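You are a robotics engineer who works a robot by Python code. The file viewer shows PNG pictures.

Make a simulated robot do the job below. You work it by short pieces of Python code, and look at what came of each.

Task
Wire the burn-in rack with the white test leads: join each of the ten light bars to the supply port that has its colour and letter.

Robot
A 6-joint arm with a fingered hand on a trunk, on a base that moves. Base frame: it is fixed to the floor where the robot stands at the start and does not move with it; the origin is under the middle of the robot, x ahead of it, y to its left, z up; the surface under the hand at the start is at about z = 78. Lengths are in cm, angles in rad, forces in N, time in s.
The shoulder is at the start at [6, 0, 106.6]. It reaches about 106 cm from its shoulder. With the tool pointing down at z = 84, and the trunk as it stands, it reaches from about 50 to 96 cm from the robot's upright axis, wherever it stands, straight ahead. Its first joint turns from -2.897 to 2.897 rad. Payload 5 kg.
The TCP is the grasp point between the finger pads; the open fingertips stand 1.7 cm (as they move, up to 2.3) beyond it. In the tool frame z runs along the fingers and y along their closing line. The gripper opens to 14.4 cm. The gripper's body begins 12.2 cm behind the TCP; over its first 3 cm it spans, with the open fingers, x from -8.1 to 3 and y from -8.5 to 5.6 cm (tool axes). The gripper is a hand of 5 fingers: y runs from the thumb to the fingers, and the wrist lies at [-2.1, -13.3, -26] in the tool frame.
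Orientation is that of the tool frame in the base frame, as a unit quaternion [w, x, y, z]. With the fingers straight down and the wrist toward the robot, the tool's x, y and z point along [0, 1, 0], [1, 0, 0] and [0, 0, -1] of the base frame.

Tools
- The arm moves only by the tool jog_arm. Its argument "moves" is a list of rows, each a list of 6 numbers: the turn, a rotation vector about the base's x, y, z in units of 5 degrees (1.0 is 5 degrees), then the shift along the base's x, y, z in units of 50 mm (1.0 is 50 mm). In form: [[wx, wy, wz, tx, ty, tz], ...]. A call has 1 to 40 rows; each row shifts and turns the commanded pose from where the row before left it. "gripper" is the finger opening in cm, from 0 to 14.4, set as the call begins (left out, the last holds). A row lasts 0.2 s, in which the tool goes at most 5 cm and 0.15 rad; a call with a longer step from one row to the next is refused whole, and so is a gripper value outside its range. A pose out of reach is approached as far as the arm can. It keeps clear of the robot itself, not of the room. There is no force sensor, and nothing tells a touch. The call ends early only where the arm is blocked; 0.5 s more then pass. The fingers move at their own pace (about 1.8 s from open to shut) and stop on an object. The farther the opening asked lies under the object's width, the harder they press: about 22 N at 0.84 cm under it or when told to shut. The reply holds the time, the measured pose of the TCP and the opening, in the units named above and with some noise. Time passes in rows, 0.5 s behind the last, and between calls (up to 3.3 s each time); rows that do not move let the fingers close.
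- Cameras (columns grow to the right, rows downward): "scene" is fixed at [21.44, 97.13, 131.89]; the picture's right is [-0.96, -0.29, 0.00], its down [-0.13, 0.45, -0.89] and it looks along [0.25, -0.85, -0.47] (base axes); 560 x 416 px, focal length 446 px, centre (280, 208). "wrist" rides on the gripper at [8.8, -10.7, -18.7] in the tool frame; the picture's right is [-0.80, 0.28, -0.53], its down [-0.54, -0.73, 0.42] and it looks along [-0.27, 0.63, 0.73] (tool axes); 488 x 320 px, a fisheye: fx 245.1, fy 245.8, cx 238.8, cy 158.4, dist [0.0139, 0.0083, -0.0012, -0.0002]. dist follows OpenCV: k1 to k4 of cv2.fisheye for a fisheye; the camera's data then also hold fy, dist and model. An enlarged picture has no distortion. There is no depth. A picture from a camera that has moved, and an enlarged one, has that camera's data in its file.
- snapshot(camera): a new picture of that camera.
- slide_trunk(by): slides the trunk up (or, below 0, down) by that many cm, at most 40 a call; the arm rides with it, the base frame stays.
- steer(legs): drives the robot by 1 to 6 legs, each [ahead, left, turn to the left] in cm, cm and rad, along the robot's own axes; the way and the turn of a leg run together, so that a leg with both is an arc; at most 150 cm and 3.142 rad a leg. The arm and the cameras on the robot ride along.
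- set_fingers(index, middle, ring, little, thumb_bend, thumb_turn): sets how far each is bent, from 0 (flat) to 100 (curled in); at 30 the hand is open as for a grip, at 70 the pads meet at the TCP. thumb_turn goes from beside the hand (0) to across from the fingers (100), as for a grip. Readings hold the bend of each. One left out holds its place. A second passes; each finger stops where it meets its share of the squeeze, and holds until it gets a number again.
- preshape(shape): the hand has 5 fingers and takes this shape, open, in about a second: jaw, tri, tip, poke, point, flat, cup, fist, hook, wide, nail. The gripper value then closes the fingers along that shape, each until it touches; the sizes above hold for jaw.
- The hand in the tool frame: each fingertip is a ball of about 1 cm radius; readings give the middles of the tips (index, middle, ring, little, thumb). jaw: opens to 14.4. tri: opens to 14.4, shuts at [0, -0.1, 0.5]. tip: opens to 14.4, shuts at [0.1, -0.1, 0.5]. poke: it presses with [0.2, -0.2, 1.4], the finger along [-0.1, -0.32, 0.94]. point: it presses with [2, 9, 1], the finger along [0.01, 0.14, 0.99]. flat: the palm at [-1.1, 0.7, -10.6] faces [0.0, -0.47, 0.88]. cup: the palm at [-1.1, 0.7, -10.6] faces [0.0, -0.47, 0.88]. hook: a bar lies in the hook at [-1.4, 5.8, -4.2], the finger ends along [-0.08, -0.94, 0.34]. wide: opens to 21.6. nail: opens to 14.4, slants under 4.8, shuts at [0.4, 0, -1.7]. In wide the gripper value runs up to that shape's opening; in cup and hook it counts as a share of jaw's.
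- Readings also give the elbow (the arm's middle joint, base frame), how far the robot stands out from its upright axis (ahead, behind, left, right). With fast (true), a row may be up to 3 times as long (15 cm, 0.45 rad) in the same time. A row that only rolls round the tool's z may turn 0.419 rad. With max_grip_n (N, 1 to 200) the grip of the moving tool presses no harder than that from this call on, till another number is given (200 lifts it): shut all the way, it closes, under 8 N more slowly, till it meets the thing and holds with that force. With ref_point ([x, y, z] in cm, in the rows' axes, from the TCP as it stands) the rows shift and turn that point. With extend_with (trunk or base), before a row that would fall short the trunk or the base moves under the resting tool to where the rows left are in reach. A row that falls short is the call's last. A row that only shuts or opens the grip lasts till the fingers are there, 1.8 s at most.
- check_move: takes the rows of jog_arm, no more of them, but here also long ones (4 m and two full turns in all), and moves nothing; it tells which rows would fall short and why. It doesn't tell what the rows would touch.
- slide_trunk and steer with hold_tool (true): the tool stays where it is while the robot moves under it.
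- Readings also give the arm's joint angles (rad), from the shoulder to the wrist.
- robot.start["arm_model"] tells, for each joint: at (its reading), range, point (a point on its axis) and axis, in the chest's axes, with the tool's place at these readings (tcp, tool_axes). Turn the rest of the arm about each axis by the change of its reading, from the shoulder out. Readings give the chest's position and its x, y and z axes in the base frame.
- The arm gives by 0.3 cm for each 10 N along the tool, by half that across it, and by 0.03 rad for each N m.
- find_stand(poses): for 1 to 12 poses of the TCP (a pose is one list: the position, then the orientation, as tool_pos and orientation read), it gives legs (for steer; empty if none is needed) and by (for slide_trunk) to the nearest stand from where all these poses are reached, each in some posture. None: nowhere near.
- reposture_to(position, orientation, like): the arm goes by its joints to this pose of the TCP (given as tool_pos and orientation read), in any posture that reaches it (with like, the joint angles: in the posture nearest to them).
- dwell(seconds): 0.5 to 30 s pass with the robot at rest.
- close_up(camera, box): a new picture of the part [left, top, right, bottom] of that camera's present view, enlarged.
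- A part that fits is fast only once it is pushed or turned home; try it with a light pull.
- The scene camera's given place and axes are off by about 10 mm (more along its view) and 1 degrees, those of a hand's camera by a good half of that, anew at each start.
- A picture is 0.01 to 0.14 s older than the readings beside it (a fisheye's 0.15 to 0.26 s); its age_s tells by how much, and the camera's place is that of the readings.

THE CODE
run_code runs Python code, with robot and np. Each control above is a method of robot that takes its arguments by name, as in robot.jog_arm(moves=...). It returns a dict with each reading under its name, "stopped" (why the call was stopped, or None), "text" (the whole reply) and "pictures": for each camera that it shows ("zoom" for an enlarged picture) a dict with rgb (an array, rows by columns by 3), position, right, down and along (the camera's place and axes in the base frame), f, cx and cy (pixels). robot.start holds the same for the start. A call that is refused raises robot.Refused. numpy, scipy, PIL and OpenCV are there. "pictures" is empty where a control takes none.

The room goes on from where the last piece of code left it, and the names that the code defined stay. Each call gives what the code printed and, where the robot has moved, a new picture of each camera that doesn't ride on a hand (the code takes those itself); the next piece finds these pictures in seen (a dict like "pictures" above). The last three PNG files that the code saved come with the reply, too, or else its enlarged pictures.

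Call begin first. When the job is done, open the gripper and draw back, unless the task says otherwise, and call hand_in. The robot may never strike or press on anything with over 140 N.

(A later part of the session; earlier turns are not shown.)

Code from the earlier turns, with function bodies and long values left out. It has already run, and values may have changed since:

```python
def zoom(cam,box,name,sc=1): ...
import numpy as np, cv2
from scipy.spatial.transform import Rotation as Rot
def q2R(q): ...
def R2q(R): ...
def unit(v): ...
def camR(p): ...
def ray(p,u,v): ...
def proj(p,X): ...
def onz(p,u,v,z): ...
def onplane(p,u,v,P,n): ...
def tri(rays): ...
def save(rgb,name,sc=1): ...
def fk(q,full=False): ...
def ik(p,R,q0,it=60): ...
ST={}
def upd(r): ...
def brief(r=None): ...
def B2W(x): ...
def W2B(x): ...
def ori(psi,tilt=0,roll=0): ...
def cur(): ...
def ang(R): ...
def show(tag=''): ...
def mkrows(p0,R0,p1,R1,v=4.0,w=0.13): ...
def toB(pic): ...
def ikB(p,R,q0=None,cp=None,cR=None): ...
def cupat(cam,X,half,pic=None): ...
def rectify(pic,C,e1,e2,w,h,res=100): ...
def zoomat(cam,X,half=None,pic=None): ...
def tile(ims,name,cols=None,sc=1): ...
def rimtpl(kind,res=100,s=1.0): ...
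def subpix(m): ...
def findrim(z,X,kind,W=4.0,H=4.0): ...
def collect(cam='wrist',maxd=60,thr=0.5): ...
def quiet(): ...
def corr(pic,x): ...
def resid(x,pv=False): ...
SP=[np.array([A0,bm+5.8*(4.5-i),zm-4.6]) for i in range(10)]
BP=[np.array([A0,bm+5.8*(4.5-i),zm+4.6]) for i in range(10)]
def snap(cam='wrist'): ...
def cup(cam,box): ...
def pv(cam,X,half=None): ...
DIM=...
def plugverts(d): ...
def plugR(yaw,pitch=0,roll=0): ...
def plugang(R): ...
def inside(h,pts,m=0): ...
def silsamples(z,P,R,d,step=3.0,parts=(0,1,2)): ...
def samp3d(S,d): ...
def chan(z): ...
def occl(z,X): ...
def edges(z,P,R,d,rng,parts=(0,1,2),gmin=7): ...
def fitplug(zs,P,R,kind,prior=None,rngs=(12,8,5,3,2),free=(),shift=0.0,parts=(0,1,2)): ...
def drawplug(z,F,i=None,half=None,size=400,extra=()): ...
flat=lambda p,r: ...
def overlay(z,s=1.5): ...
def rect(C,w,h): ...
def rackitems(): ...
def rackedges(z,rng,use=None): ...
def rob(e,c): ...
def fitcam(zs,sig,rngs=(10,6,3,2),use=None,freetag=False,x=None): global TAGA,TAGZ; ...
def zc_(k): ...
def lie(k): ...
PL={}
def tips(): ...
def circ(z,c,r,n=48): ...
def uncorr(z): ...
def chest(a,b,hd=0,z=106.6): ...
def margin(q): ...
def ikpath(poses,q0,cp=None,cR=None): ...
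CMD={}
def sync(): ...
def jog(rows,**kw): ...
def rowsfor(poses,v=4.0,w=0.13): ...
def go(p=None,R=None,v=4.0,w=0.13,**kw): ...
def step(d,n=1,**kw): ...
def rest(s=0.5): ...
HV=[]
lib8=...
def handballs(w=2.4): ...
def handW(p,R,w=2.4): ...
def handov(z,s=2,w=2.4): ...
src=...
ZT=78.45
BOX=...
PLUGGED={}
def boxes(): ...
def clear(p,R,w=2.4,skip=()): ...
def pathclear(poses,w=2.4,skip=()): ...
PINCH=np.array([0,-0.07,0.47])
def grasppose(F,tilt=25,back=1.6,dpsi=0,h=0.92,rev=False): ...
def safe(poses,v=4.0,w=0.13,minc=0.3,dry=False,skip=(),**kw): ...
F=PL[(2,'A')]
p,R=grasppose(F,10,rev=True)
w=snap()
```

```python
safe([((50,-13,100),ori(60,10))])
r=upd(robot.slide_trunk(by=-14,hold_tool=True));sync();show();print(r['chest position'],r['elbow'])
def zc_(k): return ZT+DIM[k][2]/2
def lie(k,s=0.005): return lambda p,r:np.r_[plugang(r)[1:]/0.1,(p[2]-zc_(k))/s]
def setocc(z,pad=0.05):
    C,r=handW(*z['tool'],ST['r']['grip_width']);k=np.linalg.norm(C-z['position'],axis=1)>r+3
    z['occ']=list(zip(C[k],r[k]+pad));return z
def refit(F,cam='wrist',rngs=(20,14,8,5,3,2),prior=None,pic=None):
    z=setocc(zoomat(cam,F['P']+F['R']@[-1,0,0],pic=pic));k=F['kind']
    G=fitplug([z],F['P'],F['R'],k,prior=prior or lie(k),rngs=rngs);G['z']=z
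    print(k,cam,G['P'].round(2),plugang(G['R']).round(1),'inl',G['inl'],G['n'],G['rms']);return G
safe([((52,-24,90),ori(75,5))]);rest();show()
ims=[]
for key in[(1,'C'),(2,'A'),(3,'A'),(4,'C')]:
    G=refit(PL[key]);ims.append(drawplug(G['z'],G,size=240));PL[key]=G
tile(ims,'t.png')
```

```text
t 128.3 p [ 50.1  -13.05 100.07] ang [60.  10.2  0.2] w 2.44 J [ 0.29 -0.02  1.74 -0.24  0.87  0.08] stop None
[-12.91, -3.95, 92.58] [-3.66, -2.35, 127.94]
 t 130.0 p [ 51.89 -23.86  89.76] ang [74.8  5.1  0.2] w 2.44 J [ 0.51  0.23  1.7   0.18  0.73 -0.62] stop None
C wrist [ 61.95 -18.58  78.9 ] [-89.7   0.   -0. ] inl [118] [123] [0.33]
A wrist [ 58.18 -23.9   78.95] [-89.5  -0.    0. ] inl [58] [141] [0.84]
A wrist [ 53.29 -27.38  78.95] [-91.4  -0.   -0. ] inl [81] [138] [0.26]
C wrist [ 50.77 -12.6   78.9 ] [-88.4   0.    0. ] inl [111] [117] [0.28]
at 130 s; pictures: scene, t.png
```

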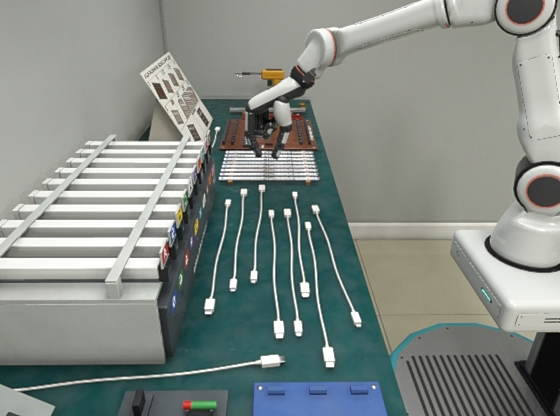

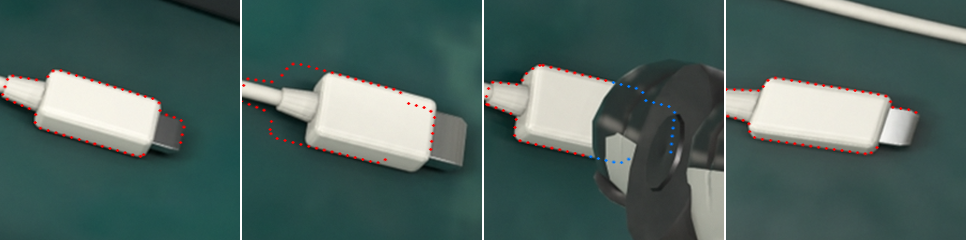

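```python
def refit(F,cam='wrist',rngs=(14,8,5,3,2),prior=None,pic=None,starts=(0,),yaws=(0,),pr=True):
    z=setocc(zoomat(cam,F['P']+F['R']@[-1,0,0],pic=pic));k=F['kind'];best=None
    for s in starts:
        for y in yaws:
            c=F['P']+F['R']@[s-1.3,0,0];R=plugR(y)@F['R']
            G=fitplug([z],c+R@[1.3,0,0],R,k,prior=prior or lie(k),rngs=rngs)
            if best is None or G['inl'][0]>best['inl'][0]: best=G
    G=best;G['z']=z
    if pr: print(k,cam,G['P'].round(2),plugang(G['R']).round(1),'inl',G['inl'],G['n'],G['rms'])
    return G
PL[(2,'A')]=refit(PL[(2,'A')],starts=(0,0.5,1))
def pin(c,R): return np.array(c,float)-R@PINCH
R=ori(0,20)
jog([[0]*6],gripper=0.2,max_grip_n=15)
safe([((55,-20,88),R),(pin((63.8,-18.9,82),R),R)]);rest();show();print(tips()[[0,4]])
z=zoomat('scene',[63,-18.5,80]);z2=zoomat('wrist',[62.5,-18.5,79]);tile([z['rgb'],z2['rgb']],'t.png')
```

```text
A wrist [ 58.17 -24.75  78.95] [-89.8   0.    0. ] inl [136] [140] [0.29]
 t 135.3 p [ 63.62 -18.78  82.34] ang [-0.1 20.   0. ] w 0.0 J [ 0.1   0.55  1.48 -1.1   1.05  1.78] stop None
[[ 64.017 -19.441  81.899]
 [ 63.799 -17.9    81.978]]
at 135 s; pictures: scene, t.png
```

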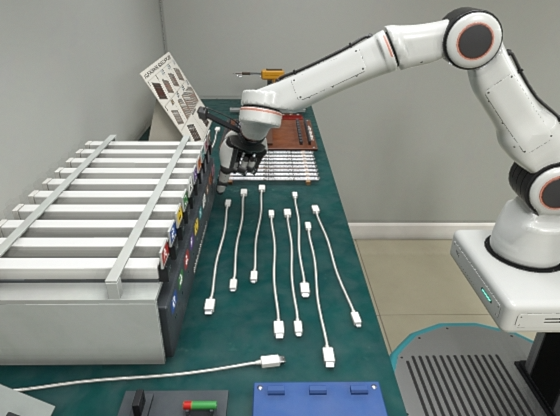

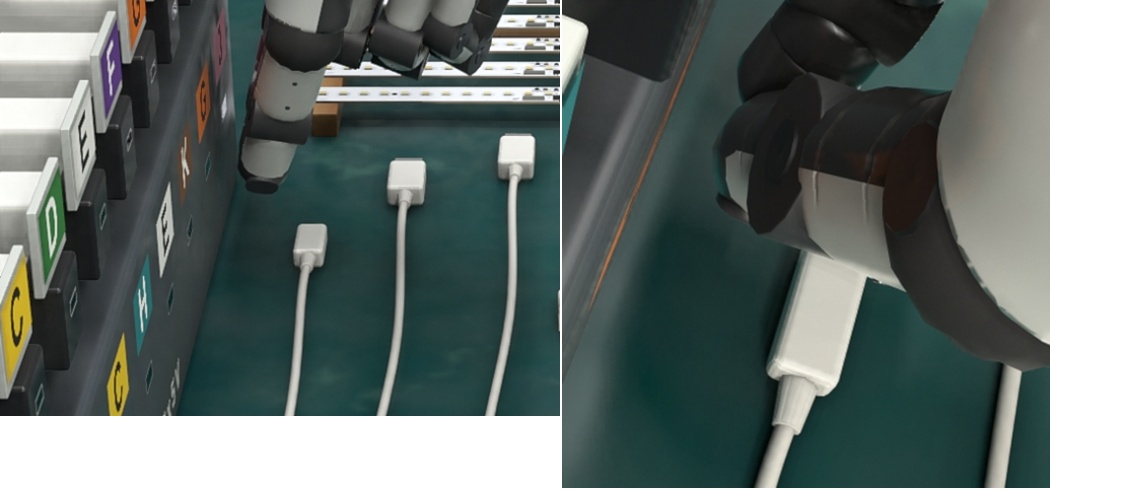

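```python
safe([(pin((63.7,-18.7,ZT+1.05),R),R)],v=1);show()
safe([(pin((60.9,-18.7,ZT+1.05),R),R)],v=0.4);show()
safe([(pin((61.6,-18.7,ZT+1.05),R),R),(pin((60,-18.7,ZT+8),R),R)],v=2);show()
z=zoomat('scene',[60,-18.5,79]);save(z['rgb'],'t.png')
```

```text
t 136.3 p [ 63.49 -18.7   79.88] ang [ 0.2 19.8  0.1] w 0.0 J [ 0.1   0.57  1.5  -1.13  1.01  1.84] stop None
 t 137.9 p [ 60.68 -18.77  79.65] ang [ 0.1 19.9 -0. ] w 0.0 J [ 0.11  0.5   1.62 -1.14  0.97  1.89] stop None
 t 139.4 p [ 59.81 -18.75  86.66] ang [ 0.  19.9  0. ] w 0.0 J [ 0.11  0.41  1.58 -1.09  1.08  1.73] stop None
at 139 s; pictures: scene, t.png
```

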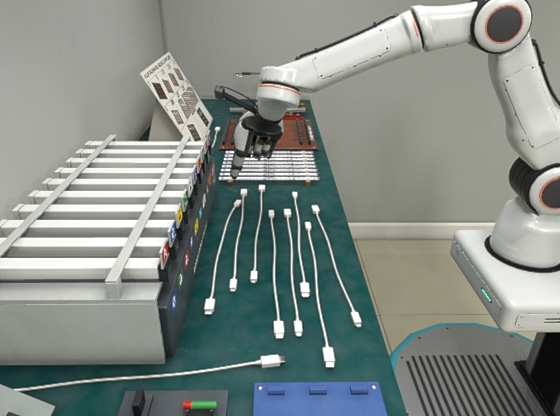

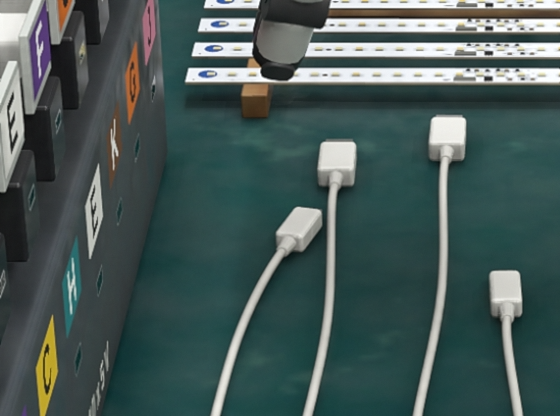

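```python
def guess(k,P,yaw): return dict(P=np.array([P[0],P[1],zc_(k)]),R=plugR(yaw),kind=k,d=DIM[k])
safe([((56,-18,88),ori(65,15))],gripper=2.2);rest();show()
G=refit(guess('C',(59.0,-18.3),-110),starts=(-0.5,0,0.5),rngs=(25,14,8,5,3,2));G2=refit(G,'scene')
print([clear(*grasppose(G,t,rev=True,back=1.3),2.2) for t in(5,15,25)])
tile([drawplug(G['z'],G,half=4),drawplug(G2['z'],G2,half=4)],'t.png')
```

```text
t 142.6 p [ 55.93 -17.89  87.83] ang [65.1 15.1 -0.1] w 1.98 J [ 0.41  0.26  1.73  0.24  0.6  -0.31] stop None
C wrist [ 59.   -18.18  78.9 ] [-105.7   -0.    -0. ] inl [132] [135] [0.24]
C scene [ 58.75 -18.18  78.9 ] [-105.3   -0.    -0. ] inl [36] [40] [0.37]
[(0.29, 'rack'), (0.79, 'rack'), (1.04, 'rack')]
at 143 s; pictures: scene, t.png
```

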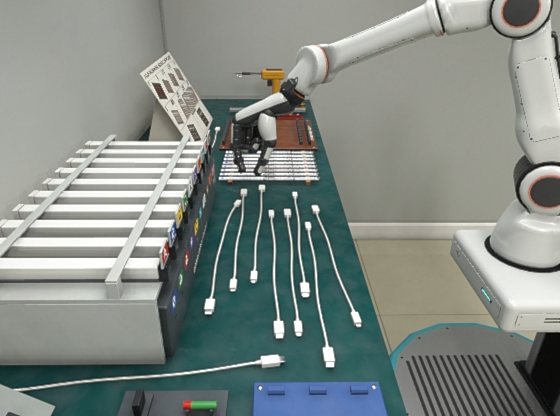

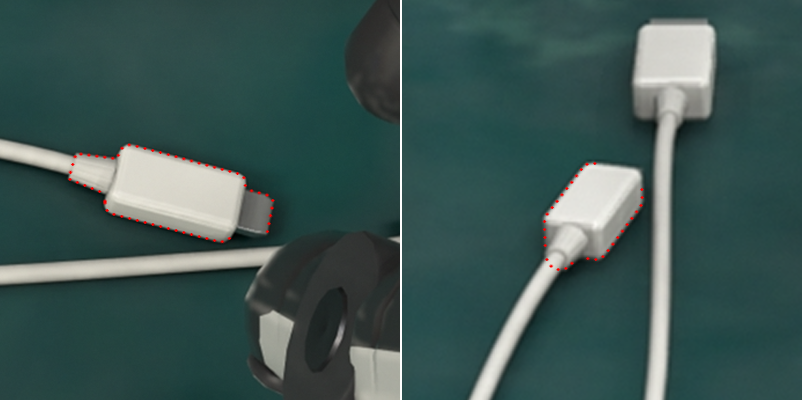

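```python
PL[(1,'C')]=G
F=PL[(2,'A')]
p,R=grasppose(F,10,rev=True,back=1.4)
safe([(p+[0,0,3],R)],gripper=2.6);rest();show()
F=refit(F);p,R=grasppose(F,10,rev=True,back=1.4)
safe([(p+[0,0,1.2],R)],v=2);safe([(p,R)],v=0.6);show();print(tips()[[0,4]])
za=zoomat('wrist',F['P']+F['R']@[-1.4,0,0])
r=jog([[0]*6]*2,gripper=0,max_grip_n=20);rest();show();print(r['fingertips'],tips()[[0,4]])
zb=zoomat('wrist',F['P']+F['R']@[-1.4,0,0]);zc=zoomat('scene',F['P']+F['R']@[-1.4,0,0])
tile([za['rgb'][100:388,100:388],zb['rgb'][100:388,100:388],zc['rgb'][100:316,170:390]],'t.png',sc=1.4)
```

```text
t 144.3 p [ 58.18 -23.42  82.65] ang [90.4 10.1  0.2] w 2.31 J [ 0.53  0.53  1.45  0.44  0.88 -1.1 ] stop None
A wrist [ 58.17 -24.67  78.95] [-89.6  -0.   -0. ] inl [111] [182] [0.38]
 t 145.4 p [ 58.19 -23.35  79.79] ang [90.4 10.1  0.2] w 2.33 J [ 0.53  0.56  1.48  0.49  0.83 -1.14] stop None
[[ 60.438 -23.149  79.229]
 [ 55.8   -23.302  79.352]]
 t 147.6 p [ 58.21 -23.35  79.79] ang [90.4 10.1  0.2] w 0.91 J [ 0.53  0.56  1.48  0.5   0.82 -1.14] stop None
[[0.17, 1.27, 0.62], [-1.18, -0.57, -7.94], [-3.54, -0.92, -8.94], [-5.08, -0.97, -9.64], [0.03, -1.68, 0.32]] [[ 59.48  -23.066  79.206]
 [ 56.532 -23.277  79.485]]
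at 148 s; pictures: scene, t.png
```

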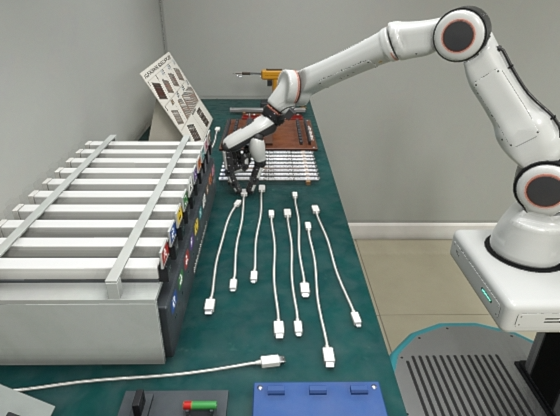

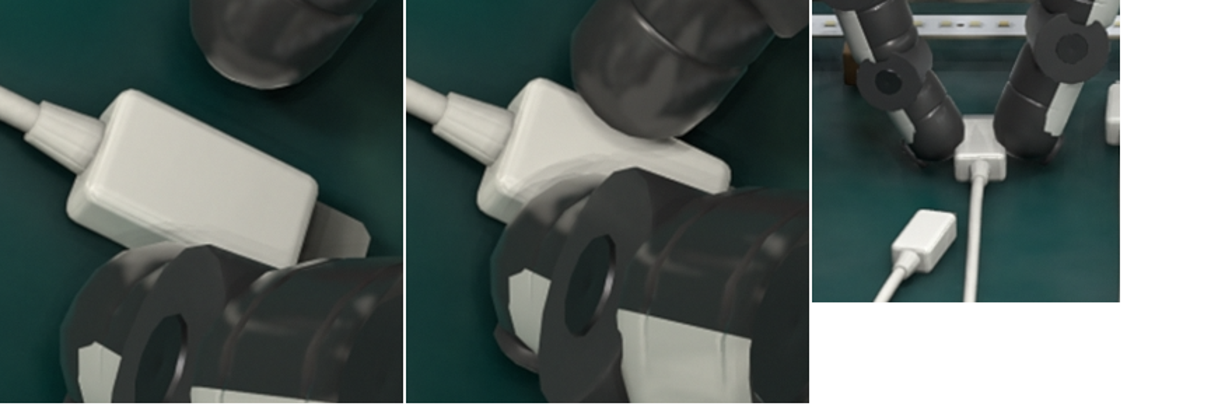

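```python
step([0,0,2],4);rest();show();print(ST['r']['fingertips'])
p,R=cur();c=p+R@PINCH
zb=zoomat('wrist',c);zc=zoomat('scene',c)
tile([zb['rgb'][100:388,100:388],zc['rgb'][100:316,170:390]],'t.png',sc=1.6)
```

```text
t 149.4 p [ 58.24 -23.32  81.75] ang [90.4 10.1  0.2] w 0.0 J [ 0.53  0.54  1.46  0.46  0.86 -1.12] stop None
[[0.76, 0.64, 0.64], [-1.19, -0.51, -7.54], [-3.37, -1.05, -8.64], [-5.1, -0.94, -9.39], [-0.13, -0.71, 0.32]]
at 149 s; pictures: scene, t.png
```

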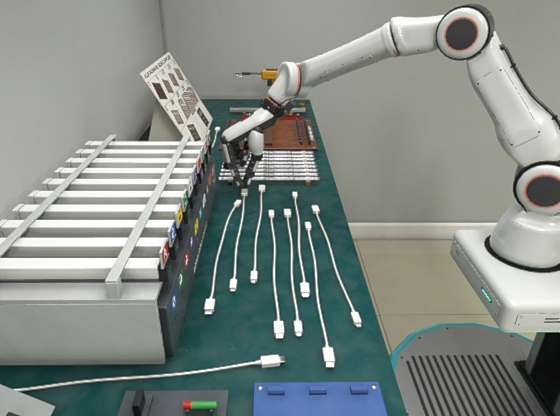

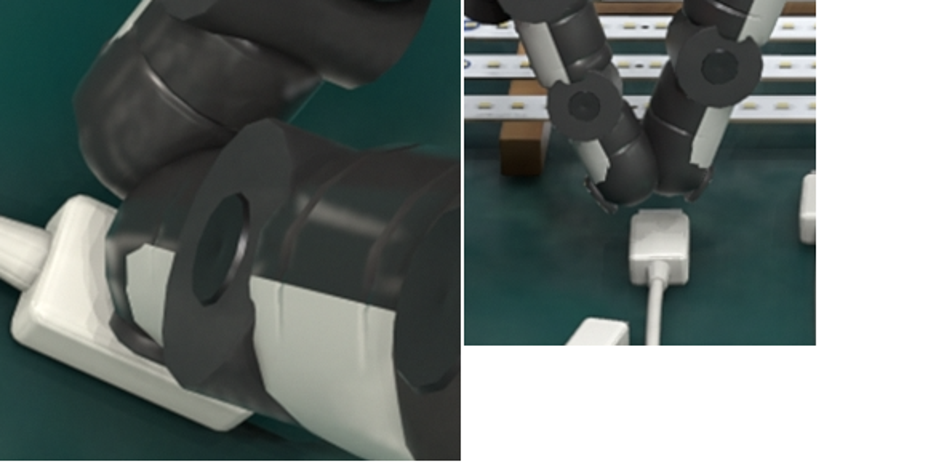

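```python
jog([[0]*6],gripper=2.6)
F=PL[(7,'A')];p,R=grasppose(F,30,back=1.5)
safe([((56,-20,90),None),((48,10,92),ori(90,20)),(p+[0,0,3.5],R)]);rest();show()
F=refit(F);PL[(7,'A')]=F
def touch(p,R,maxd=1.0,lag=0.13,pr=False):
    safe([(p+[0,0,0.9],R)],v=1.5);rest();off=cur()[0][2]-CMD['p'][2]
    safe([(p+[0,0,0.2],R)],v=0.4);d=0;log=[]
    while d<maxd:
        l=cur()[0][2]-CMD['p'][2]-off;log.append(round(l,2))
        if l>lag: break
        step([0,0,-0.13]);d+=0.13
    pp,RR=cur();print('touch lag',log,'pinch h',round((pp+RR@PINCH)[2]-ZT,2))
p,R=grasppose(F,30,back=1.5);touch(p,R);show();print(tips()[[0,4]])
def look(c=None,name='t.png',pre=[],size=330):
    p,R=cur();c=p+R@PINCH if c is None else c;ims=[]
    for cam in('wrist','scene'):
        z=zoomat(cam,c);u=proj(z,c);h=2.9*z['f']/np.dot(c-z['position'],z['along']);s=size/(2*h)
        ims.append(cv2.warpAffine(z['rgb'],np.array([[s,0,-s*(u[0]-h)],[0,s,-s*(u[1]-h)]]),(size,size),flags=cv2.INTER_CUBIC))
    if name: tile(pre+ims,name,min(4,len(pre)+2))
    return ims
i1=look(name=None)
r=jog([[0]*6]*2,gripper=0,max_grip_n=5);rest(1);show();print(r['fingertips'][0],r['fingertips'][4])
i2=look(name=None)
step([0,0,2.4],3);rest();show()
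i3=look(name=None);tile(i1+i2+i3,'t.png',4,0.85)
```

```text
t 155.6 p [41.8  35.11 83.02] ang [90.5 29.9  0.2] w 2.46 J [-0.5   0.09  2.17  0.61  0.12  0.04] stop None
A wrist [41.87 36.31 78.95] [90.5 -0.   0. ] inl [73] [181] [0.27]
touch lag [np.float64(0.03), np.float64(0.13), np.float64(0.21)] pinch h 0.91
 t 159.1 p [41.99 34.44 79.77] ang [90.1 29.8  0.4] w 2.56 J [-0.48  0.14  2.19  1.4   0.08 -0.75] stop None
[[44.215 34.807 79.347]
 [39.546 34.713 79.531]]
 t 161.4 p [41.89 34.5  79.62] ang [90.4 29.8  0.5] w 1.85 J [-0.48  0.15  2.19  1.42  0.09 -0.77] stop None
[0.23, 1.5, 0.42] [0.19, -1.81, 0.26]
 t 163.0 p [41.85 34.6  82.05] ang [90.4 29.6  0.3] w 0.01 J [-0.48  0.1   2.17  0.8   0.11 -0.16] stop None
at 163 s; pictures: scene, t.png
```

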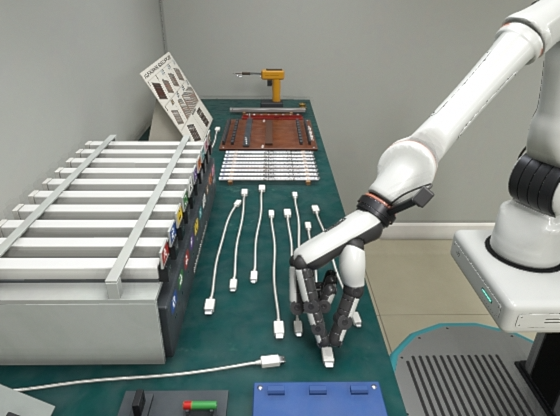

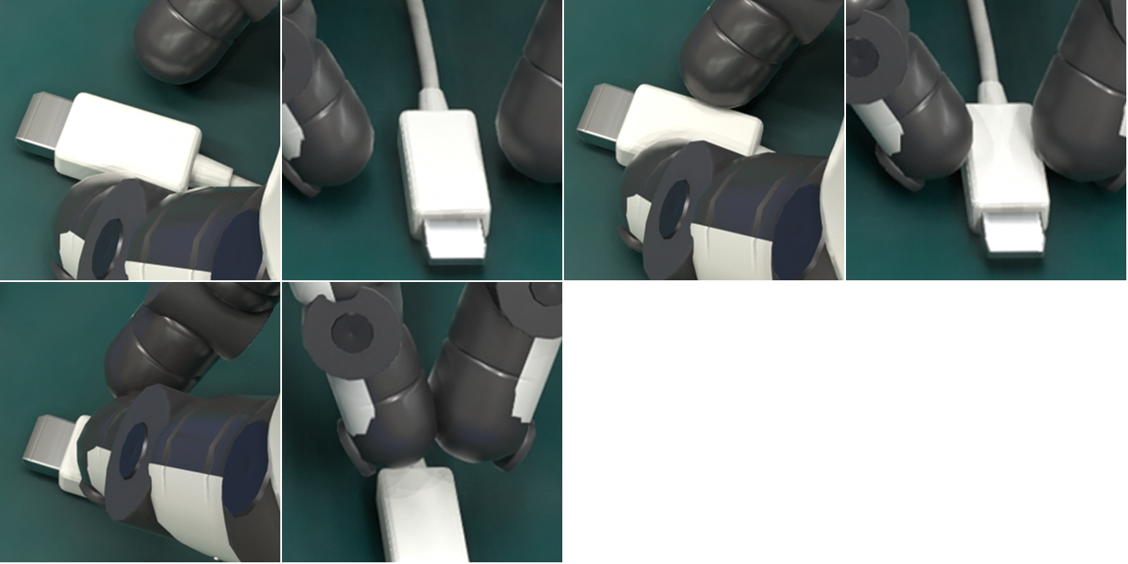

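```python
safe([(CMD['p']+[0,0,3],ori(90,0))],gripper=2.6)
r=upd(robot.preshape(shape='nail'));r=jog([[0]*6]*2,gripper=2.6);print(r['fingertips'],r['grip_width'])
PINCH=np.array([0.35,-0.04,-1.68])
F=refit(PL[(7,'A')],'scene');F['P']=F['P']+[0.3,-0.1,0]
p,R=grasppose(F,0,back=1.5,h=1.1)
go(p+[0,0,3],R);rest();F=refit(F);p,R=grasppose(F,0,back=1.5,h=1.1)
def touch(p,R,maxd=1.0,lag=0.13,pr=False):
    go(p+[0,0,0.9],R,v=1.5);rest();off=cur()[0][2]-CMD['p'][2]
    go(p+[0,0,0.2],R,v=0.4);d=0;log=[]
    while d<maxd:
        l=cur()[0][2]-CMD['p'][2]-off;log.append(round(float(l),2))
        if l>lag and d>0: break
        step([0,0,-0.13]);d+=0.13
    pp,RR=cur();print('touch lag',log,'pinch h',round((pp+RR@PINCH)[2]-ZT,2))
touch(p,R);show();print(tips()[[0,4]])
i1=look(name=None)
r=jog([[0]*6]*2,gripper=0,max_grip_n=5);rest(1);show();print(r['fingertips'][0],r['fingertips'][4])
i2=look(name=None)
step([0,0,2.4],3);rest();show();r=ST['r'];print(r['fingertips'][0],r['fingertips'][4])
i3=look(name=None);tile(i1+i2+i3,'t.png',4,0.85)
```

```text
Traceback (most recent call last):
  File "code39", line 2, in <module>
    safe([(CMD['p']+[0,0,3],ori(90,0))],gripper=2.6)
    ~~~~^^^^^^^^^^^^^^^^^^^^^^^^^^^^^^^^^^^^^^^^^^^^
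RuntimeError: unsafe path: clearance (5.18, 'table') joint margin -1.00 q [-0.532  0.096  0.     2.126 -0.213  0.195  0.78 ]
at 163 s; pictures: none, as the robot has not moved
```

```python
step([0,0,6],3,gripper=2.6)
r=upd(robot.slide_trunk(by=-10,hold_tool=True));sync();show()
safe([(CMD['p'],ori(90,0))]);show()
r=upd(robot.preshape(shape='nail'));r=jog([[0]*6]*2,gripper=2.6);print(r['fingertips'],r['grip_width'])
PINCH=np.array([0.35,-0.04,-1.68])
F=refit(PL[(7,'A')],'scene');F['P']=F['P']+[0.3,-0.1,0]
p,R=grasppose(F,0,back=1.5,h=1.1)
go(p+[0,0,3],R);rest();F=refit(F);p,R=grasppose(F,0,back=1.5,h=1.1)
def touch(p,R,maxd=1.0,lag=0.13,pr=False):
    go(p+[0,0,0.9],R,v=1.5);rest();off=cur()[0][2]-CMD['p'][2]
    go(p+[0,0,0.2],R,v=0.4);d=0;log=[]
    while d<maxd:
        l=cur()[0][2]-CMD['p'][2]-off;log.append(round(float(l),2))
        if l>lag and d>0: break
        step([0,0,-0.13]);d+=0.13
    pp,RR=cur();print('touch lag',log,'pinch h',round((pp+RR@PINCH)[2]-ZT,2))
touch(p,R);show();print(tips()[[0,4]])
i1=look(name=None)
r=jog([[0]*6]*2,gripper=0,max_grip_n=5);rest(1);show();print(r['fingertips'][0],r['fingertips'][4])
i2=look(name=None)
step([0,0,2.4],3);rest();show();r=ST['r'];print(r['fingertips'][0],r['fingertips'][4])
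i3=look(name=None);tile(i1+i2+i3,'t.png',4,0.85)
```

```text
t 166.6 p [42.06 34.58 88.1 ] ang [90.4 29.8  0.4] w 2.5 J [-0.48 -0.08  1.96  0.02  0.55  0.41] stop None
 t 168.0 p [42.07 34.62 88.08] ang [90.  -0.   0.3] w 2.5 J [-0.72  0.1   1.65 -0.81  1.11  0.64] stop None
[[0.27, 2.4, -1.63], [-1.26, -0.64, -6.71], [-3.49, -1.02, -7.88], [-5.1, -1.18, -8.86], [0.29, -2.63, -1.76]] 3.07
A scene [41.63 36.59 78.95] [90.9 -0.  -0. ] inl [92] [98] [0.38]
A wrist [41.95 36.47 78.95] [90.9 -0.  -0. ] inl [101] [174] [0.19]
touch lag [-0.22, 0.1, 0.03, -0.05, -0.06, 0.02, 0.13, 0.24] pinch h 0.63
 t 177.8 p [42.07 34.64 77.4 ] ang [90.9  0.  -0.4] w 2.64 J [-0.72  0.16  1.84 -0.87  0.84  0.9 ] stop None
[[44.365 34.904 78.997]
 [39.562 34.92  79.212]]
 t 180.6 p [41.99 34.87 77.31] ang [90.9  0.  -0.3] w 1.26 J [-0.72  0.16  1.84 -0.86  0.84  0.89] stop None
[0.45, 1.51, -1.7] [0.32, -1.82, -1.77]
 t 182.3 p [41.97 34.68 79.5 ] ang [90.9 -0.1 -0.1] w 1.19 J [-0.72  0.14  1.81 -0.84  0.9   0.82] stop None
[0.54, 1.62, -1.63] [0.4, -1.7, -1.82]
at 182 s; pictures: scene, t.png
```

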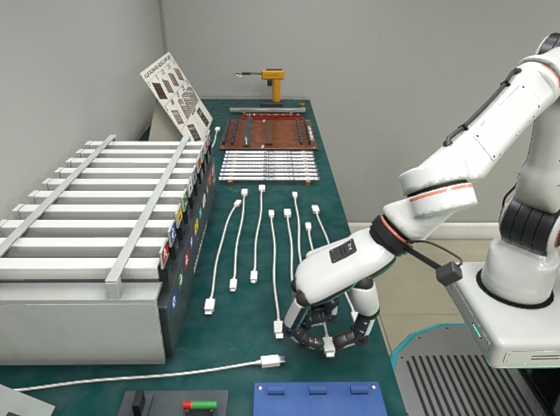

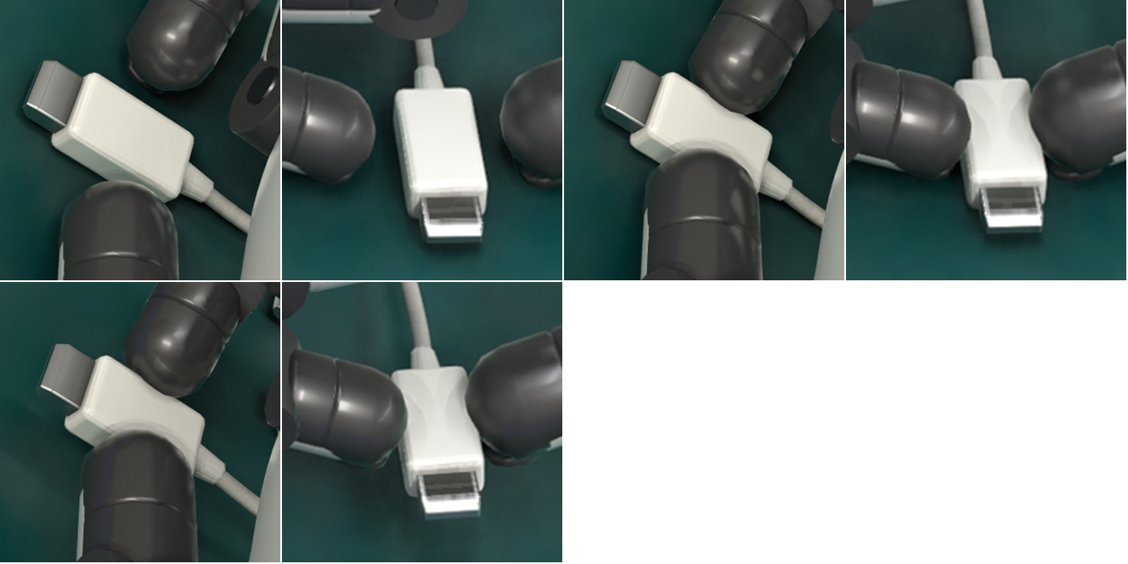

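```python
src=open('lib8.py').read()
old=src[src.index("    chain((0,g,0.35,1.0)"):src.index("    chain((-1.7,4.6,-11,1.3)")]
src=src.replace(old,"    chain((0.35,g,-1.75,0.92),(0.45,g+2.3,-2.9,1.1),(0.6,g*0.7+4.7,-5.6,1.2),(0.8,4.6,-10.5,1.3))\n")
old=src[src.index("    chain((0,-g,0.2,1.1)"):src.index("    for x0,x1 in")]
src=src.replace(old,"    chain((0.3,-g,-1.85,1.0),(0.3,-g-3.5,-3.1,1.3),(0.2,-g*0.7-4.5,-7.5,1.45),(0,-5.2,-9.8,2.2),(0,-3.5,-13.5,1.9))\n")
src=src.replace("PINCH=np.array([0,-0.07,0.47])","PINCH=np.array([0.35,-0.04,-1.7])").replace("np.linalg.norm(handballs(w)[:,[0,2]],axis=1)>2.5","np.linalg.norm(handballs(w)[:,[0,2]]-[0.35,-1.7],axis=1)>2.5")
open('lib8.py','w').write(src);exec(src)
def setocc(z,pad=0.05):
    C,r=handW(*z['tool'],max(ST['r']['grip_width'],0.3));k=np.linalg.norm(C-z['position'],axis=1)>r+3
    z['occ']=list(zip(C[k],r[k]+pad));return z
def toTool(F,tool):
    p,R=tool;return R.T@(F['P']-p),R.T@F['R']
def fromTool(H,kind,tool=None):
    p,R=tool or cur();return dict(P=p+R@H[0],R=R@H[1],kind=kind,d=DIM[kind])
def inh(H):  # shoulder ahead of the pinch etc, in plug axes
    return (H[1].T@(H[0]-PINCH)).round(2), plugang(ori(0,0)@H[1]).round(1)
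p,R=cur();F0=dict(F);F0['P']=F['P']+[0,0,2.2]
def both(F,shift=0.15,rngs=(16,10,6,4,3,2),prior=None):
    zs=[setocc(zoomat(c,F['P']+F['R']@[-1,0,0])) for c in('wrist','scene')]
    G=fitplug(zs,F['P'],F['R'],F['kind'],shift=shift,rngs=rngs,prior=prior);G['zs']=zs
    G['H']=toTool(dict(P=G['P']-camR(zs[0])[:,:2]@G['sh'][0],R=G['R']),zs[0]['tool'])
    print(G['P'].round(2),plugang(G['R']).round(1),'inl',G['inl'],G['n'],G['rms'],'sh',G['sh'].ravel().round(2),'hand',*inh(G['H']));return G
G=both(F0);ims=[drawplug(z,G,i,size=300) for i,z in enumerate(G['zs'])]
r=jog([[0]*6]*3,gripper=0,max_grip_n=12);rest(2);show();print(ST['r']['fingertips'][0],ST['r']['fingertips'][4])
G=both(G);ims+=[drawplug(z,G,i,size=300) for i,z in enumerate(G['zs'])]
tile(ims,'t.png')
sc=snap('scene');save(handov(sc,3,1.2)[700:1150,780:1250],'h.png')
```

```text
[41.8  36.55 81.05] [91.1  0.1  3.4] inl [123, 64] [196, 98] [0.62, 0.56] sh [-0.12  0.05 -0.2   0.01] hand [ 1.45  0.02 -0.07] [0.2 0.2 3.5]
 t 185.2 p [41.97 34.68 79.5 ] ang [90.9 -0.1 -0.1] w 1.05 J [-0.72  0.14  1.81 -0.84  0.9   0.82] stop None
[0.41, 1.54, -1.65] [0.4, -1.7, -1.82]
[41.78 36.54 81.02] [91.4 -0.1  1.7] inl [118, 59] [196, 98] [0.56, 0.53] sh [-0.11  0.05 -0.2   0.01] hand [ 1.44  0.03 -0.1 ] [0.5 0.  1.8]
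at 185 s; pictures: scene, t.png, h.png
```

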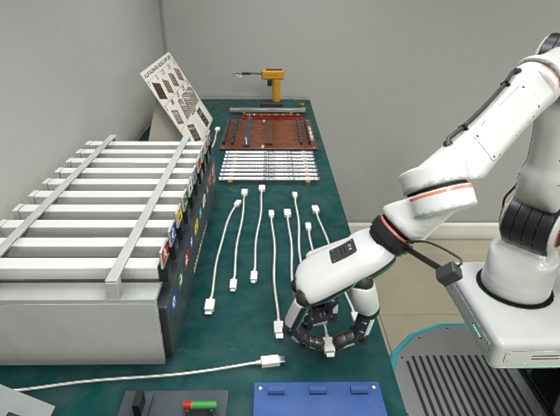

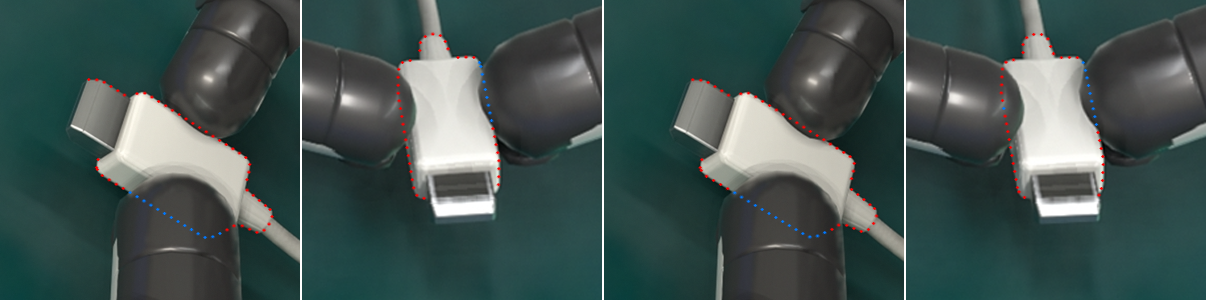

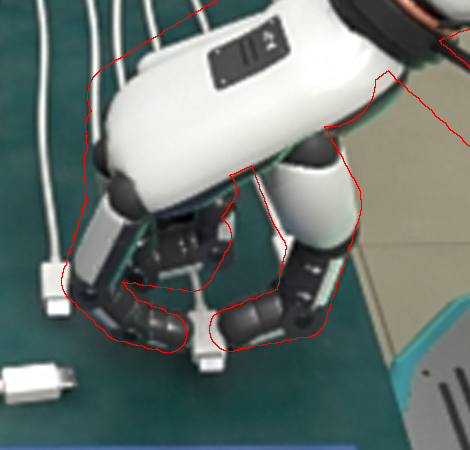

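```python
step([0,0,-2.15],4);jog([[0]*6]*2,gripper=2.6);step([0,0,3],2)
F=refit(F,starts=(0,))
p,R=grasppose(F,30,back=1.55,h=0.8)
safe([(p+[0,0,2.5],R)]);rest();show();F=refit(F)
p,R=grasppose(F,30,back=1.55,h=0.8)
touch(p,R);show();print(tips()[[0,4]])
i1=look(name=None)
r=jog([[0]*6]*2,gripper=0,max_grip_n=5);rest(1);show();print(r['fingertips'][0],r['fingertips'][4])
step([0,0,2.4],3);rest();show();r=ST['r'];print(r['fingertips'][0],r['fingertips'][4])
F0=dict(F);F0['P']=F['P']+[0,0,2.2];G=both(F0);ims=[drawplug(z,G,i,size=330) for i,z in enumerate(G['zs'])]
r=jog([[0]*6]*3,gripper=0,max_grip_n=14);rest(2);show();print(ST['r']['fingertips'][0],ST['r']['fingertips'][4])
G=both(G);ims+=[drawplug(z,G,i,size=330) for i,z in enumerate(G['zs'])]
tile(i1+ims,'t.png',4,0.85)
```

```text
A wrist [41.81 36.59 78.95] [91.2 -0.  -0. ] inl [112] [175] [0.26]
 t 191.0 p [41.78 35.53 79.97] ang [91.4 30.  -0.1] w 2.67 J [-0.5  -0.    2.08  0.22  0.3   0.33] stop None
A wrist [41.79 36.33 78.95] [91.1 -0.   0. ] inl [149] [210] [0.44]
touch lag [0.09, 0.01, 0.11, 0.23] pinch h 0.86
 t 194.5 p [42.01 35.28 77.66] ang [91.  29.3 -0.8] w 2.59 J [-0.5   0.02  2.12  0.24  0.23  0.34] stop None
[[44.462 34.819 79.261]
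 [39.543 34.663 79.289]]
 t 197.3 p [41.77 35.31 77.59] ang [90.9 29.9  0. ] w 1.13 J [-0.49  0.03  2.12  0.3   0.24  0.29] stop None
[0.44, 1.39, -1.62] [0.27, -1.83, -1.93]
 t 198.8 p [41.91 35.26 79.75] ang [90.8 30.  -0. ] w 0.96 J [-0.5  -0.    2.09  0.2   0.3   0.36] stop None
[0.53, 1.32, -1.47] [0.27, -1.83, -1.79]
[41.43 36.54 81.05] [92.9  4.4 36.5] inl [80, 41] [212, 92] [1.22, 0.62] sh [-0.11  0.19 -0.27 -0.03] hand [ 1.76 -0.07 -0.39] [  2.3 -25.5  37.7]
 t 201.8 p [41.81 35.35 79.58] ang [90.8 29.9 -0.1] w 0.84 J [-0.49 -0.    2.09  0.2   0.3   0.35] stop None
[0.39, 1.46, -1.49] [0.3, -1.79, -1.81]
[41.41 36.63 80.95] [93.1  0.9 -3.1] inl [148, 58] [227, 98] [0.46, 0.46] sh [-0.22  0.08 -0.2  -0.05] hand [ 1.65  0.16 -0.23] [  2.7 -28.9  -1.6]
at 202 s; pictures: scene, t.png
```

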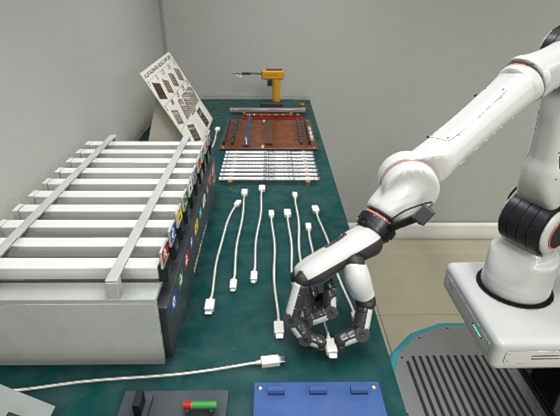

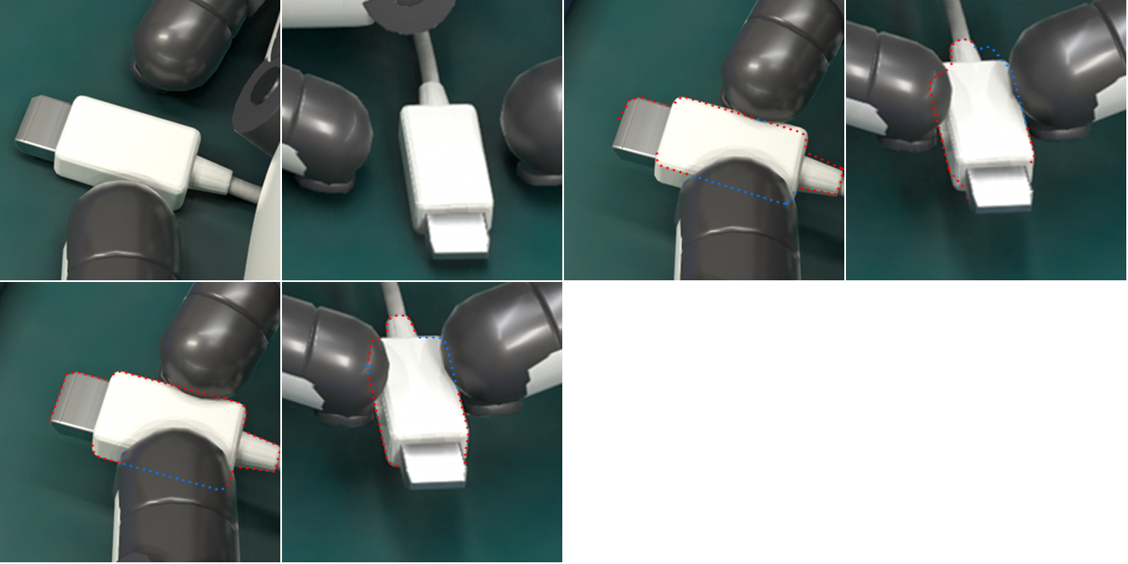

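```python
step([0,0,-1.95],4);jog([[0]*6]*2,gripper=2.4);step([0,0,4],2)
PL[(7,'A')]=refit(F)
def hprior(tool,tilt,back=None):
    p,R=tool
    def f(P,Rp):
        d=Rp.T@(P-(p+R@PINCH));e=plugang(ori(0,tilt)@R.T@Rp)
        return np.r_[e[2]/3,e[1]/10,e[0]/10,d[1]/0.2,(d[2]+0.2)/0.2]
    return f
F=PL[(8,'C')];F['P']=F['P']+[0.3,0,0]
p,R=grasppose(F,27,back=1.45,h=0.75)
print(safe([(p+[0,0,3],R)],dry=True))
safe([(p+[0,0,3],R)],gripper=2.25);rest();show();F=refit(F,starts=(-0.4,0.2))
p,R=grasppose(F,27,back=1.45,h=0.75)
touch(p,R);show();print(tips()[[0,4]])
i1=look(name=None)
r=jog([[0]*6]*2,gripper=0,max_grip_n=5);rest(1);show();print(r['fingertips'][0],r['fingertips'][4])
step([0,0,2.4],3);rest();show();r=ST['r'];print(r['fingertips'][0],r['fingertips'][4])
F0=dict(F);F0['P']=F['P']+[0,0,2.2];G=both(F0,prior=hprior(cur(),27));ims=[drawplug(z,G,i,size=330) for i,z in enumerate(G['zs'])]
tile(i1+ims,'t.png',4,0.85)
```

```text
A wrist [41.5  36.44 78.95] [93.6 -0.   0. ] inl [75] [193] [0.47]
((4.18, 'table'), 0.28, np.float64(0.37))
 t 207.6 p [36.13 27.22 80.32] ang [94.8 27.  -0.4] w 2.22 J [-0.36 -0.24  2.29  0.41  0.43 -0.08] stop None
C wrist [36.05 27.81 78.9 ] [95. -0.  0.] inl [95] [179] [0.39]
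touch lag [-0.02, 0.02, 0.13, 0.25] pinch h 0.7
 t 212.0 p [36.1  26.9  77.48] ang [94.7 27.1 -0.3] w 2.29 J [-0.35 -0.2   2.33  0.58  0.35 -0.22] stop None
[[38.191 26.594 79.109]
 [33.901 26.16  79.239]]
 t 213.9 p [35.97 26.86 77.44] ang [94.9 27.  -0.3] w 0.83 J [-0.35 -0.2   2.34  0.58  0.35 -0.22] stop None
[0.48, 1.35, -1.61] [0.38, -1.79, -1.8]
 t 215.5 p [36.1  26.84 79.67] ang [95.  26.9 -0.3] w 0.63 J [-0.35 -0.23  2.3   0.46  0.41 -0.13] stop None
[0.35, 1.18, -1.5] [0.3, -1.71, -1.78]
[35.6  27.97 80.96] [99.3  0.4  0.3] inl [125, 44] [202, 79] [0.64, 0.52] sh [-0.16 -0.04 -0.21 -0.09] hand [ 1.48  0.21 -0.4 ] [  4.9 -26.4   2.8]
at 215 s; pictures: scene, t.png
```

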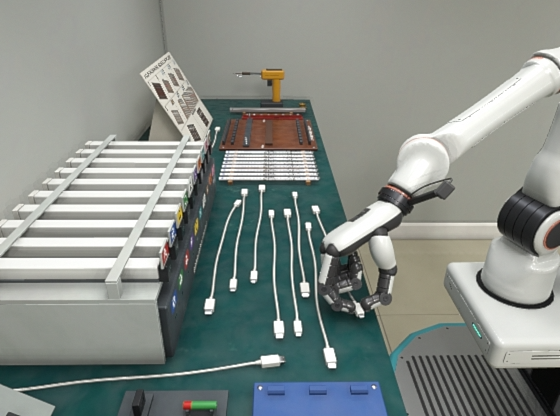

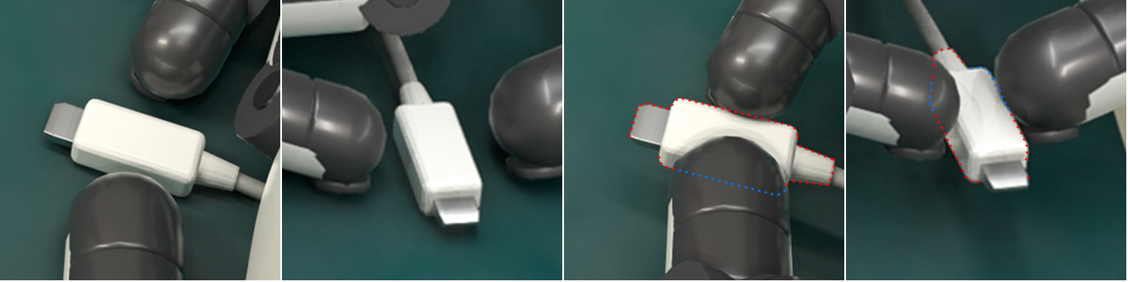

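```python
for f in(5,10,16):
    r=jog([[0]*6]*3,gripper=0,max_grip_n=f);rest(5);print(f,ST['r']['grip_width'],ST['r']['fingertips'][0],ST['r']['fingertips'][4])
    G=both(G,prior=hprior(cur(),27),rngs=(8,5,3,2))
tile([drawplug(z,G,i,size=330) for i,z in enumerate(G['zs'])],'t.png')
```

```text
5 0.0 [0.62, 0.72, -1.57] [0.29, -1.02, -1.77]
[35.87 28.28 81.13] [93.2  0.8 -0.1] inl [4, 4] [200, 72] [1.38, 0.98] sh [ 0.02 -0.05 -0.01  0.01] hand [ 1.91  0.16 -0.27] [ -2.  -26.1  -0.7]
10 0.0 [0.44, 0.57, -1.56] [0.29, -1.02, -1.77]
[36.19 28.24 81.04] [85.8 -1.5  0.3] inl [4, 12] [199, 75] [0.24, 1.24] sh [ 0.03 -0.05  0.03  0.  ] hand [ 1.88  0.09 -0.29] [-10.4 -28.1  -4.1]
16 0.0 [0.44, 0.57, -1.56] [0.29, -1.02, -1.77]
[36.23 28.48 80.68] [ 86.4 -12.3   0.1] inl [0, 15] [194, 86] [None, 1.21] sh [ 0. -0.  0. -0.] hand [ 2.2  -0.01 -0.2 ] [-10.6 -38.9  -4.5]
at 233 s; pictures: scene, t.png
```

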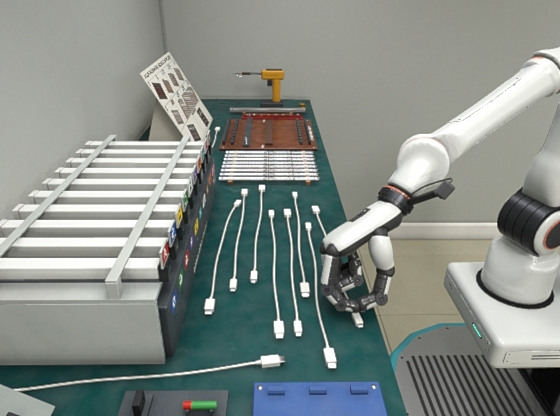

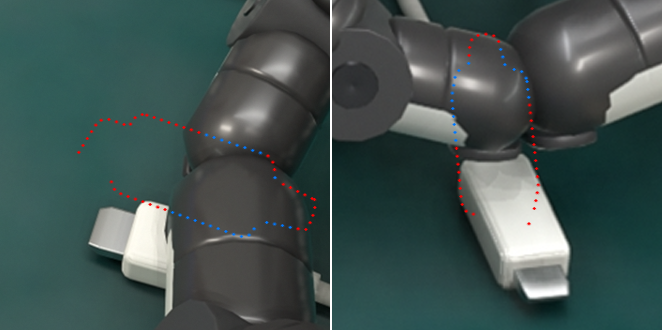

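```python
def tipsgap():
    T=np.array(ST['r']['fingertips']);return round(float(T[0,1]-T[4,1]),2)
def wristH(F,tilt,rngs=(12,8,5,3,2),yfix=0.1):
    """in-hand pose from the wrist camera alone, the plug taken as centred between the tips"""
    z=setocc(zoomat('wrist',F['P']+F['R']@[-1,0,0]));p,R=z['tool']
    def pr(P,Rp):
        d=Rp.T@(P-(p+R@PINCH));e=plugang(ori(0,tilt)@R.T@Rp)
        return np.r_[e[2]/2,e[1]/10,e[0]/10,(d[1]-yfix)/0.03]
    G=fitplug([z],F['P'],F['R'],F['kind'],rngs=rngs,prior=pr);G['z']=z;G['H']=toTool(G,z['tool']);return G
def trial(F,tilt,force,lag=0.13,relax=0.0,hold=10,f2=None):
    k=F['kind'];jog([[0]*6],gripper=DIM[k][1]+1.0)
    p,R=grasppose(F,tilt,back=1.45,h=0.75);safe([(p+[0,0,2.5],R)]);rest();F=refit(F,starts=(-0.4,0,0.4),yaws=(0,),rngs=(24,14,8,5,3,2))
    p,R=grasppose(F,tilt,back=1.45,h=0.75);touch(p,R,lag=lag)
    if relax: step([0,0,relax])
    G0=refit(F,rngs=(8,5,3,2),prior=lie(k,0.05),pr=False);H0=toTool(G0,G0['z']['tool'])
    jog([[0]*6]*2,gripper=0,max_grip_n=force);rest(1);o=[('shut',tipsgap(),ST['r']['grip_width'])]
    for i in range(3): step([0,0,0.12]);o.append(tipsgap())
    step([0,0,1.2],2);rest();G=wristH(fromTool(H0,k),tilt);o.append(('up',tipsgap(),*inh(G['H'])))
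    if f2: jog([[0]*6],gripper=0,max_grip_n=f2)
    rest(hold);G=wristH(G,tilt);o.append(('late',tipsgap(),ST['r']['grip_width'],*inh(G['H']),G['inl']))
    print(tilt,force,'before',inh(H0),o);im=drawplug(G['z'],G,size=280)
    step([0,0,-1.3],3);jog([[0]*6]*2,gripper=DIM[k][1]+1.0);step([0,0,2.5],2)
    return F,im
jog([[0]*6],gripper=2.3);step([0,0,1.5])
F=refit(F,'scene',starts=(-0.5,0,0.5),yaws=(0,8),rngs=(24,14,8,5,3,2));F['P']=F['P']+[0.3,0,0]
F,i1=trial(F,0,5)
F,i2=trial(F,25,10,relax=0.1)
tile([i1,i2],'t.png')
```

```text
C scene [35.41 28.18 78.9 ] [98.1  0.  -0. ] inl [74] [79] [0.42]
C wrist [35.71 28.06 78.9 ] [98.5 -0.   0. ] inl [89] [161] [0.33]
touch lag [-0.05, -0.0, 0.06, 0.17] pinch h 0.63
0 5 before (array([ 1.3 ,  0.09, -0.07]), array([-0.9, -0.1,  0.3])) [('shut', 3.04, 0.95), 3.07, 3.07, 3.07, ('up', 2.98, array([1.56, 0.07, 0.  ]), array([2.1, 1.6, 3.4])), ('late', 2.98, 0.85, array([1.57, 0.07, 0.  ]), array([2.2, 2. , 3.7]), [98])]
C wrist [35.54 27.86 78.9 ] [99.1 -0.   0. ] inl [114] [183] [0.47]
touch lag [0.05, 0.07, 0.18] pinch h 0.73
25 10 before (array([ 1.59, -0.16, -0.22]), array([ -0., -25.,   0.])) [('shut', 2.89, 0.72), 2.89, 2.89, 2.83, ('up', 2.83, array([1.49, 0.1 , 0.  ]), array([  1.5, -17.6,   0.8])), ('late', 2.83, 0.71, array([ 1.52,  0.15, -0.22]), array([  3.1, -24.6,   3.2]), [129])]
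at 285 s; pictures: scene, t.png
```

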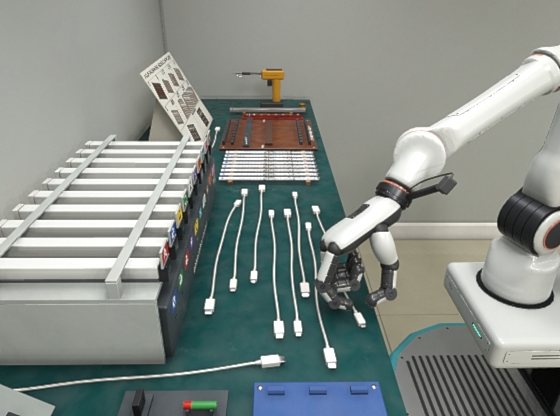

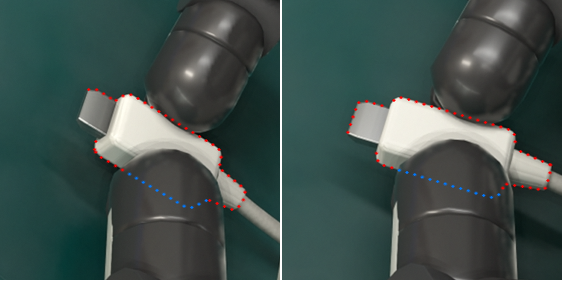

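```python
k='C';tilt=26
p,R=grasppose(F,tilt,back=1.45,h=0.75);safe([(p+[0,0,2.5],R)]);rest();F=refit(F,starts=(-0.4,0,0.4),rngs=(24,14,8,5,3,2))
p,R=grasppose(F,tilt,back=1.45,h=0.75);touch(p,R,lag=0.15)
G0=refit(F,rngs=(8,5,3,2),prior=lie(k,0.05),pr=False);H0=toTool(G0,G0['z']['tool']);print(inh(H0))
jog([[0]*6]*2,gripper=0,max_grip_n=12);rest(1);step([0,0,0.4],3);step([0,0,1.2],2);rest()
G=fromTool(H0,k);ims=[]
for t in(0.5,10,25,30):
    rest(t);G=wristH(G,tilt);print(ST['r']['t'],tipsgap(),ST['r']['grip_width'],*inh(G['H']),G['inl']);ims.append(drawplug(G['z'],G,size=280))
tile(ims,'t.png')
```

```text
C wrist [35.38 28.01 78.9 ] [100.7  -0.    0. ] inl [87] [183] [0.48]
touch lag [-0.12, -0.06, 0.09, 0.1, 0.26] pinch h 0.63
(array([ 1.56, -0.12, -0.18]), array([ -4.3, -25.8,  -1.7]))
294.7 2.94 0.68 [ 1.53  0.09 -0.25] [  3.9 -27.9   2.6] [128]
304.7 2.87 0.68 [ 1.55  0.1  -0.23] [  2.7 -27.3   2.3] [128]
329.7 2.87 0.68 [ 1.55  0.1  -0.24] [  2.9 -27.1   2.3] [130]
359.7 2.87 0.68 [ 1.54  0.1  -0.24] [  3.  -26.9   2.5] [130]
at 360 s; pictures: scene, t.png
```

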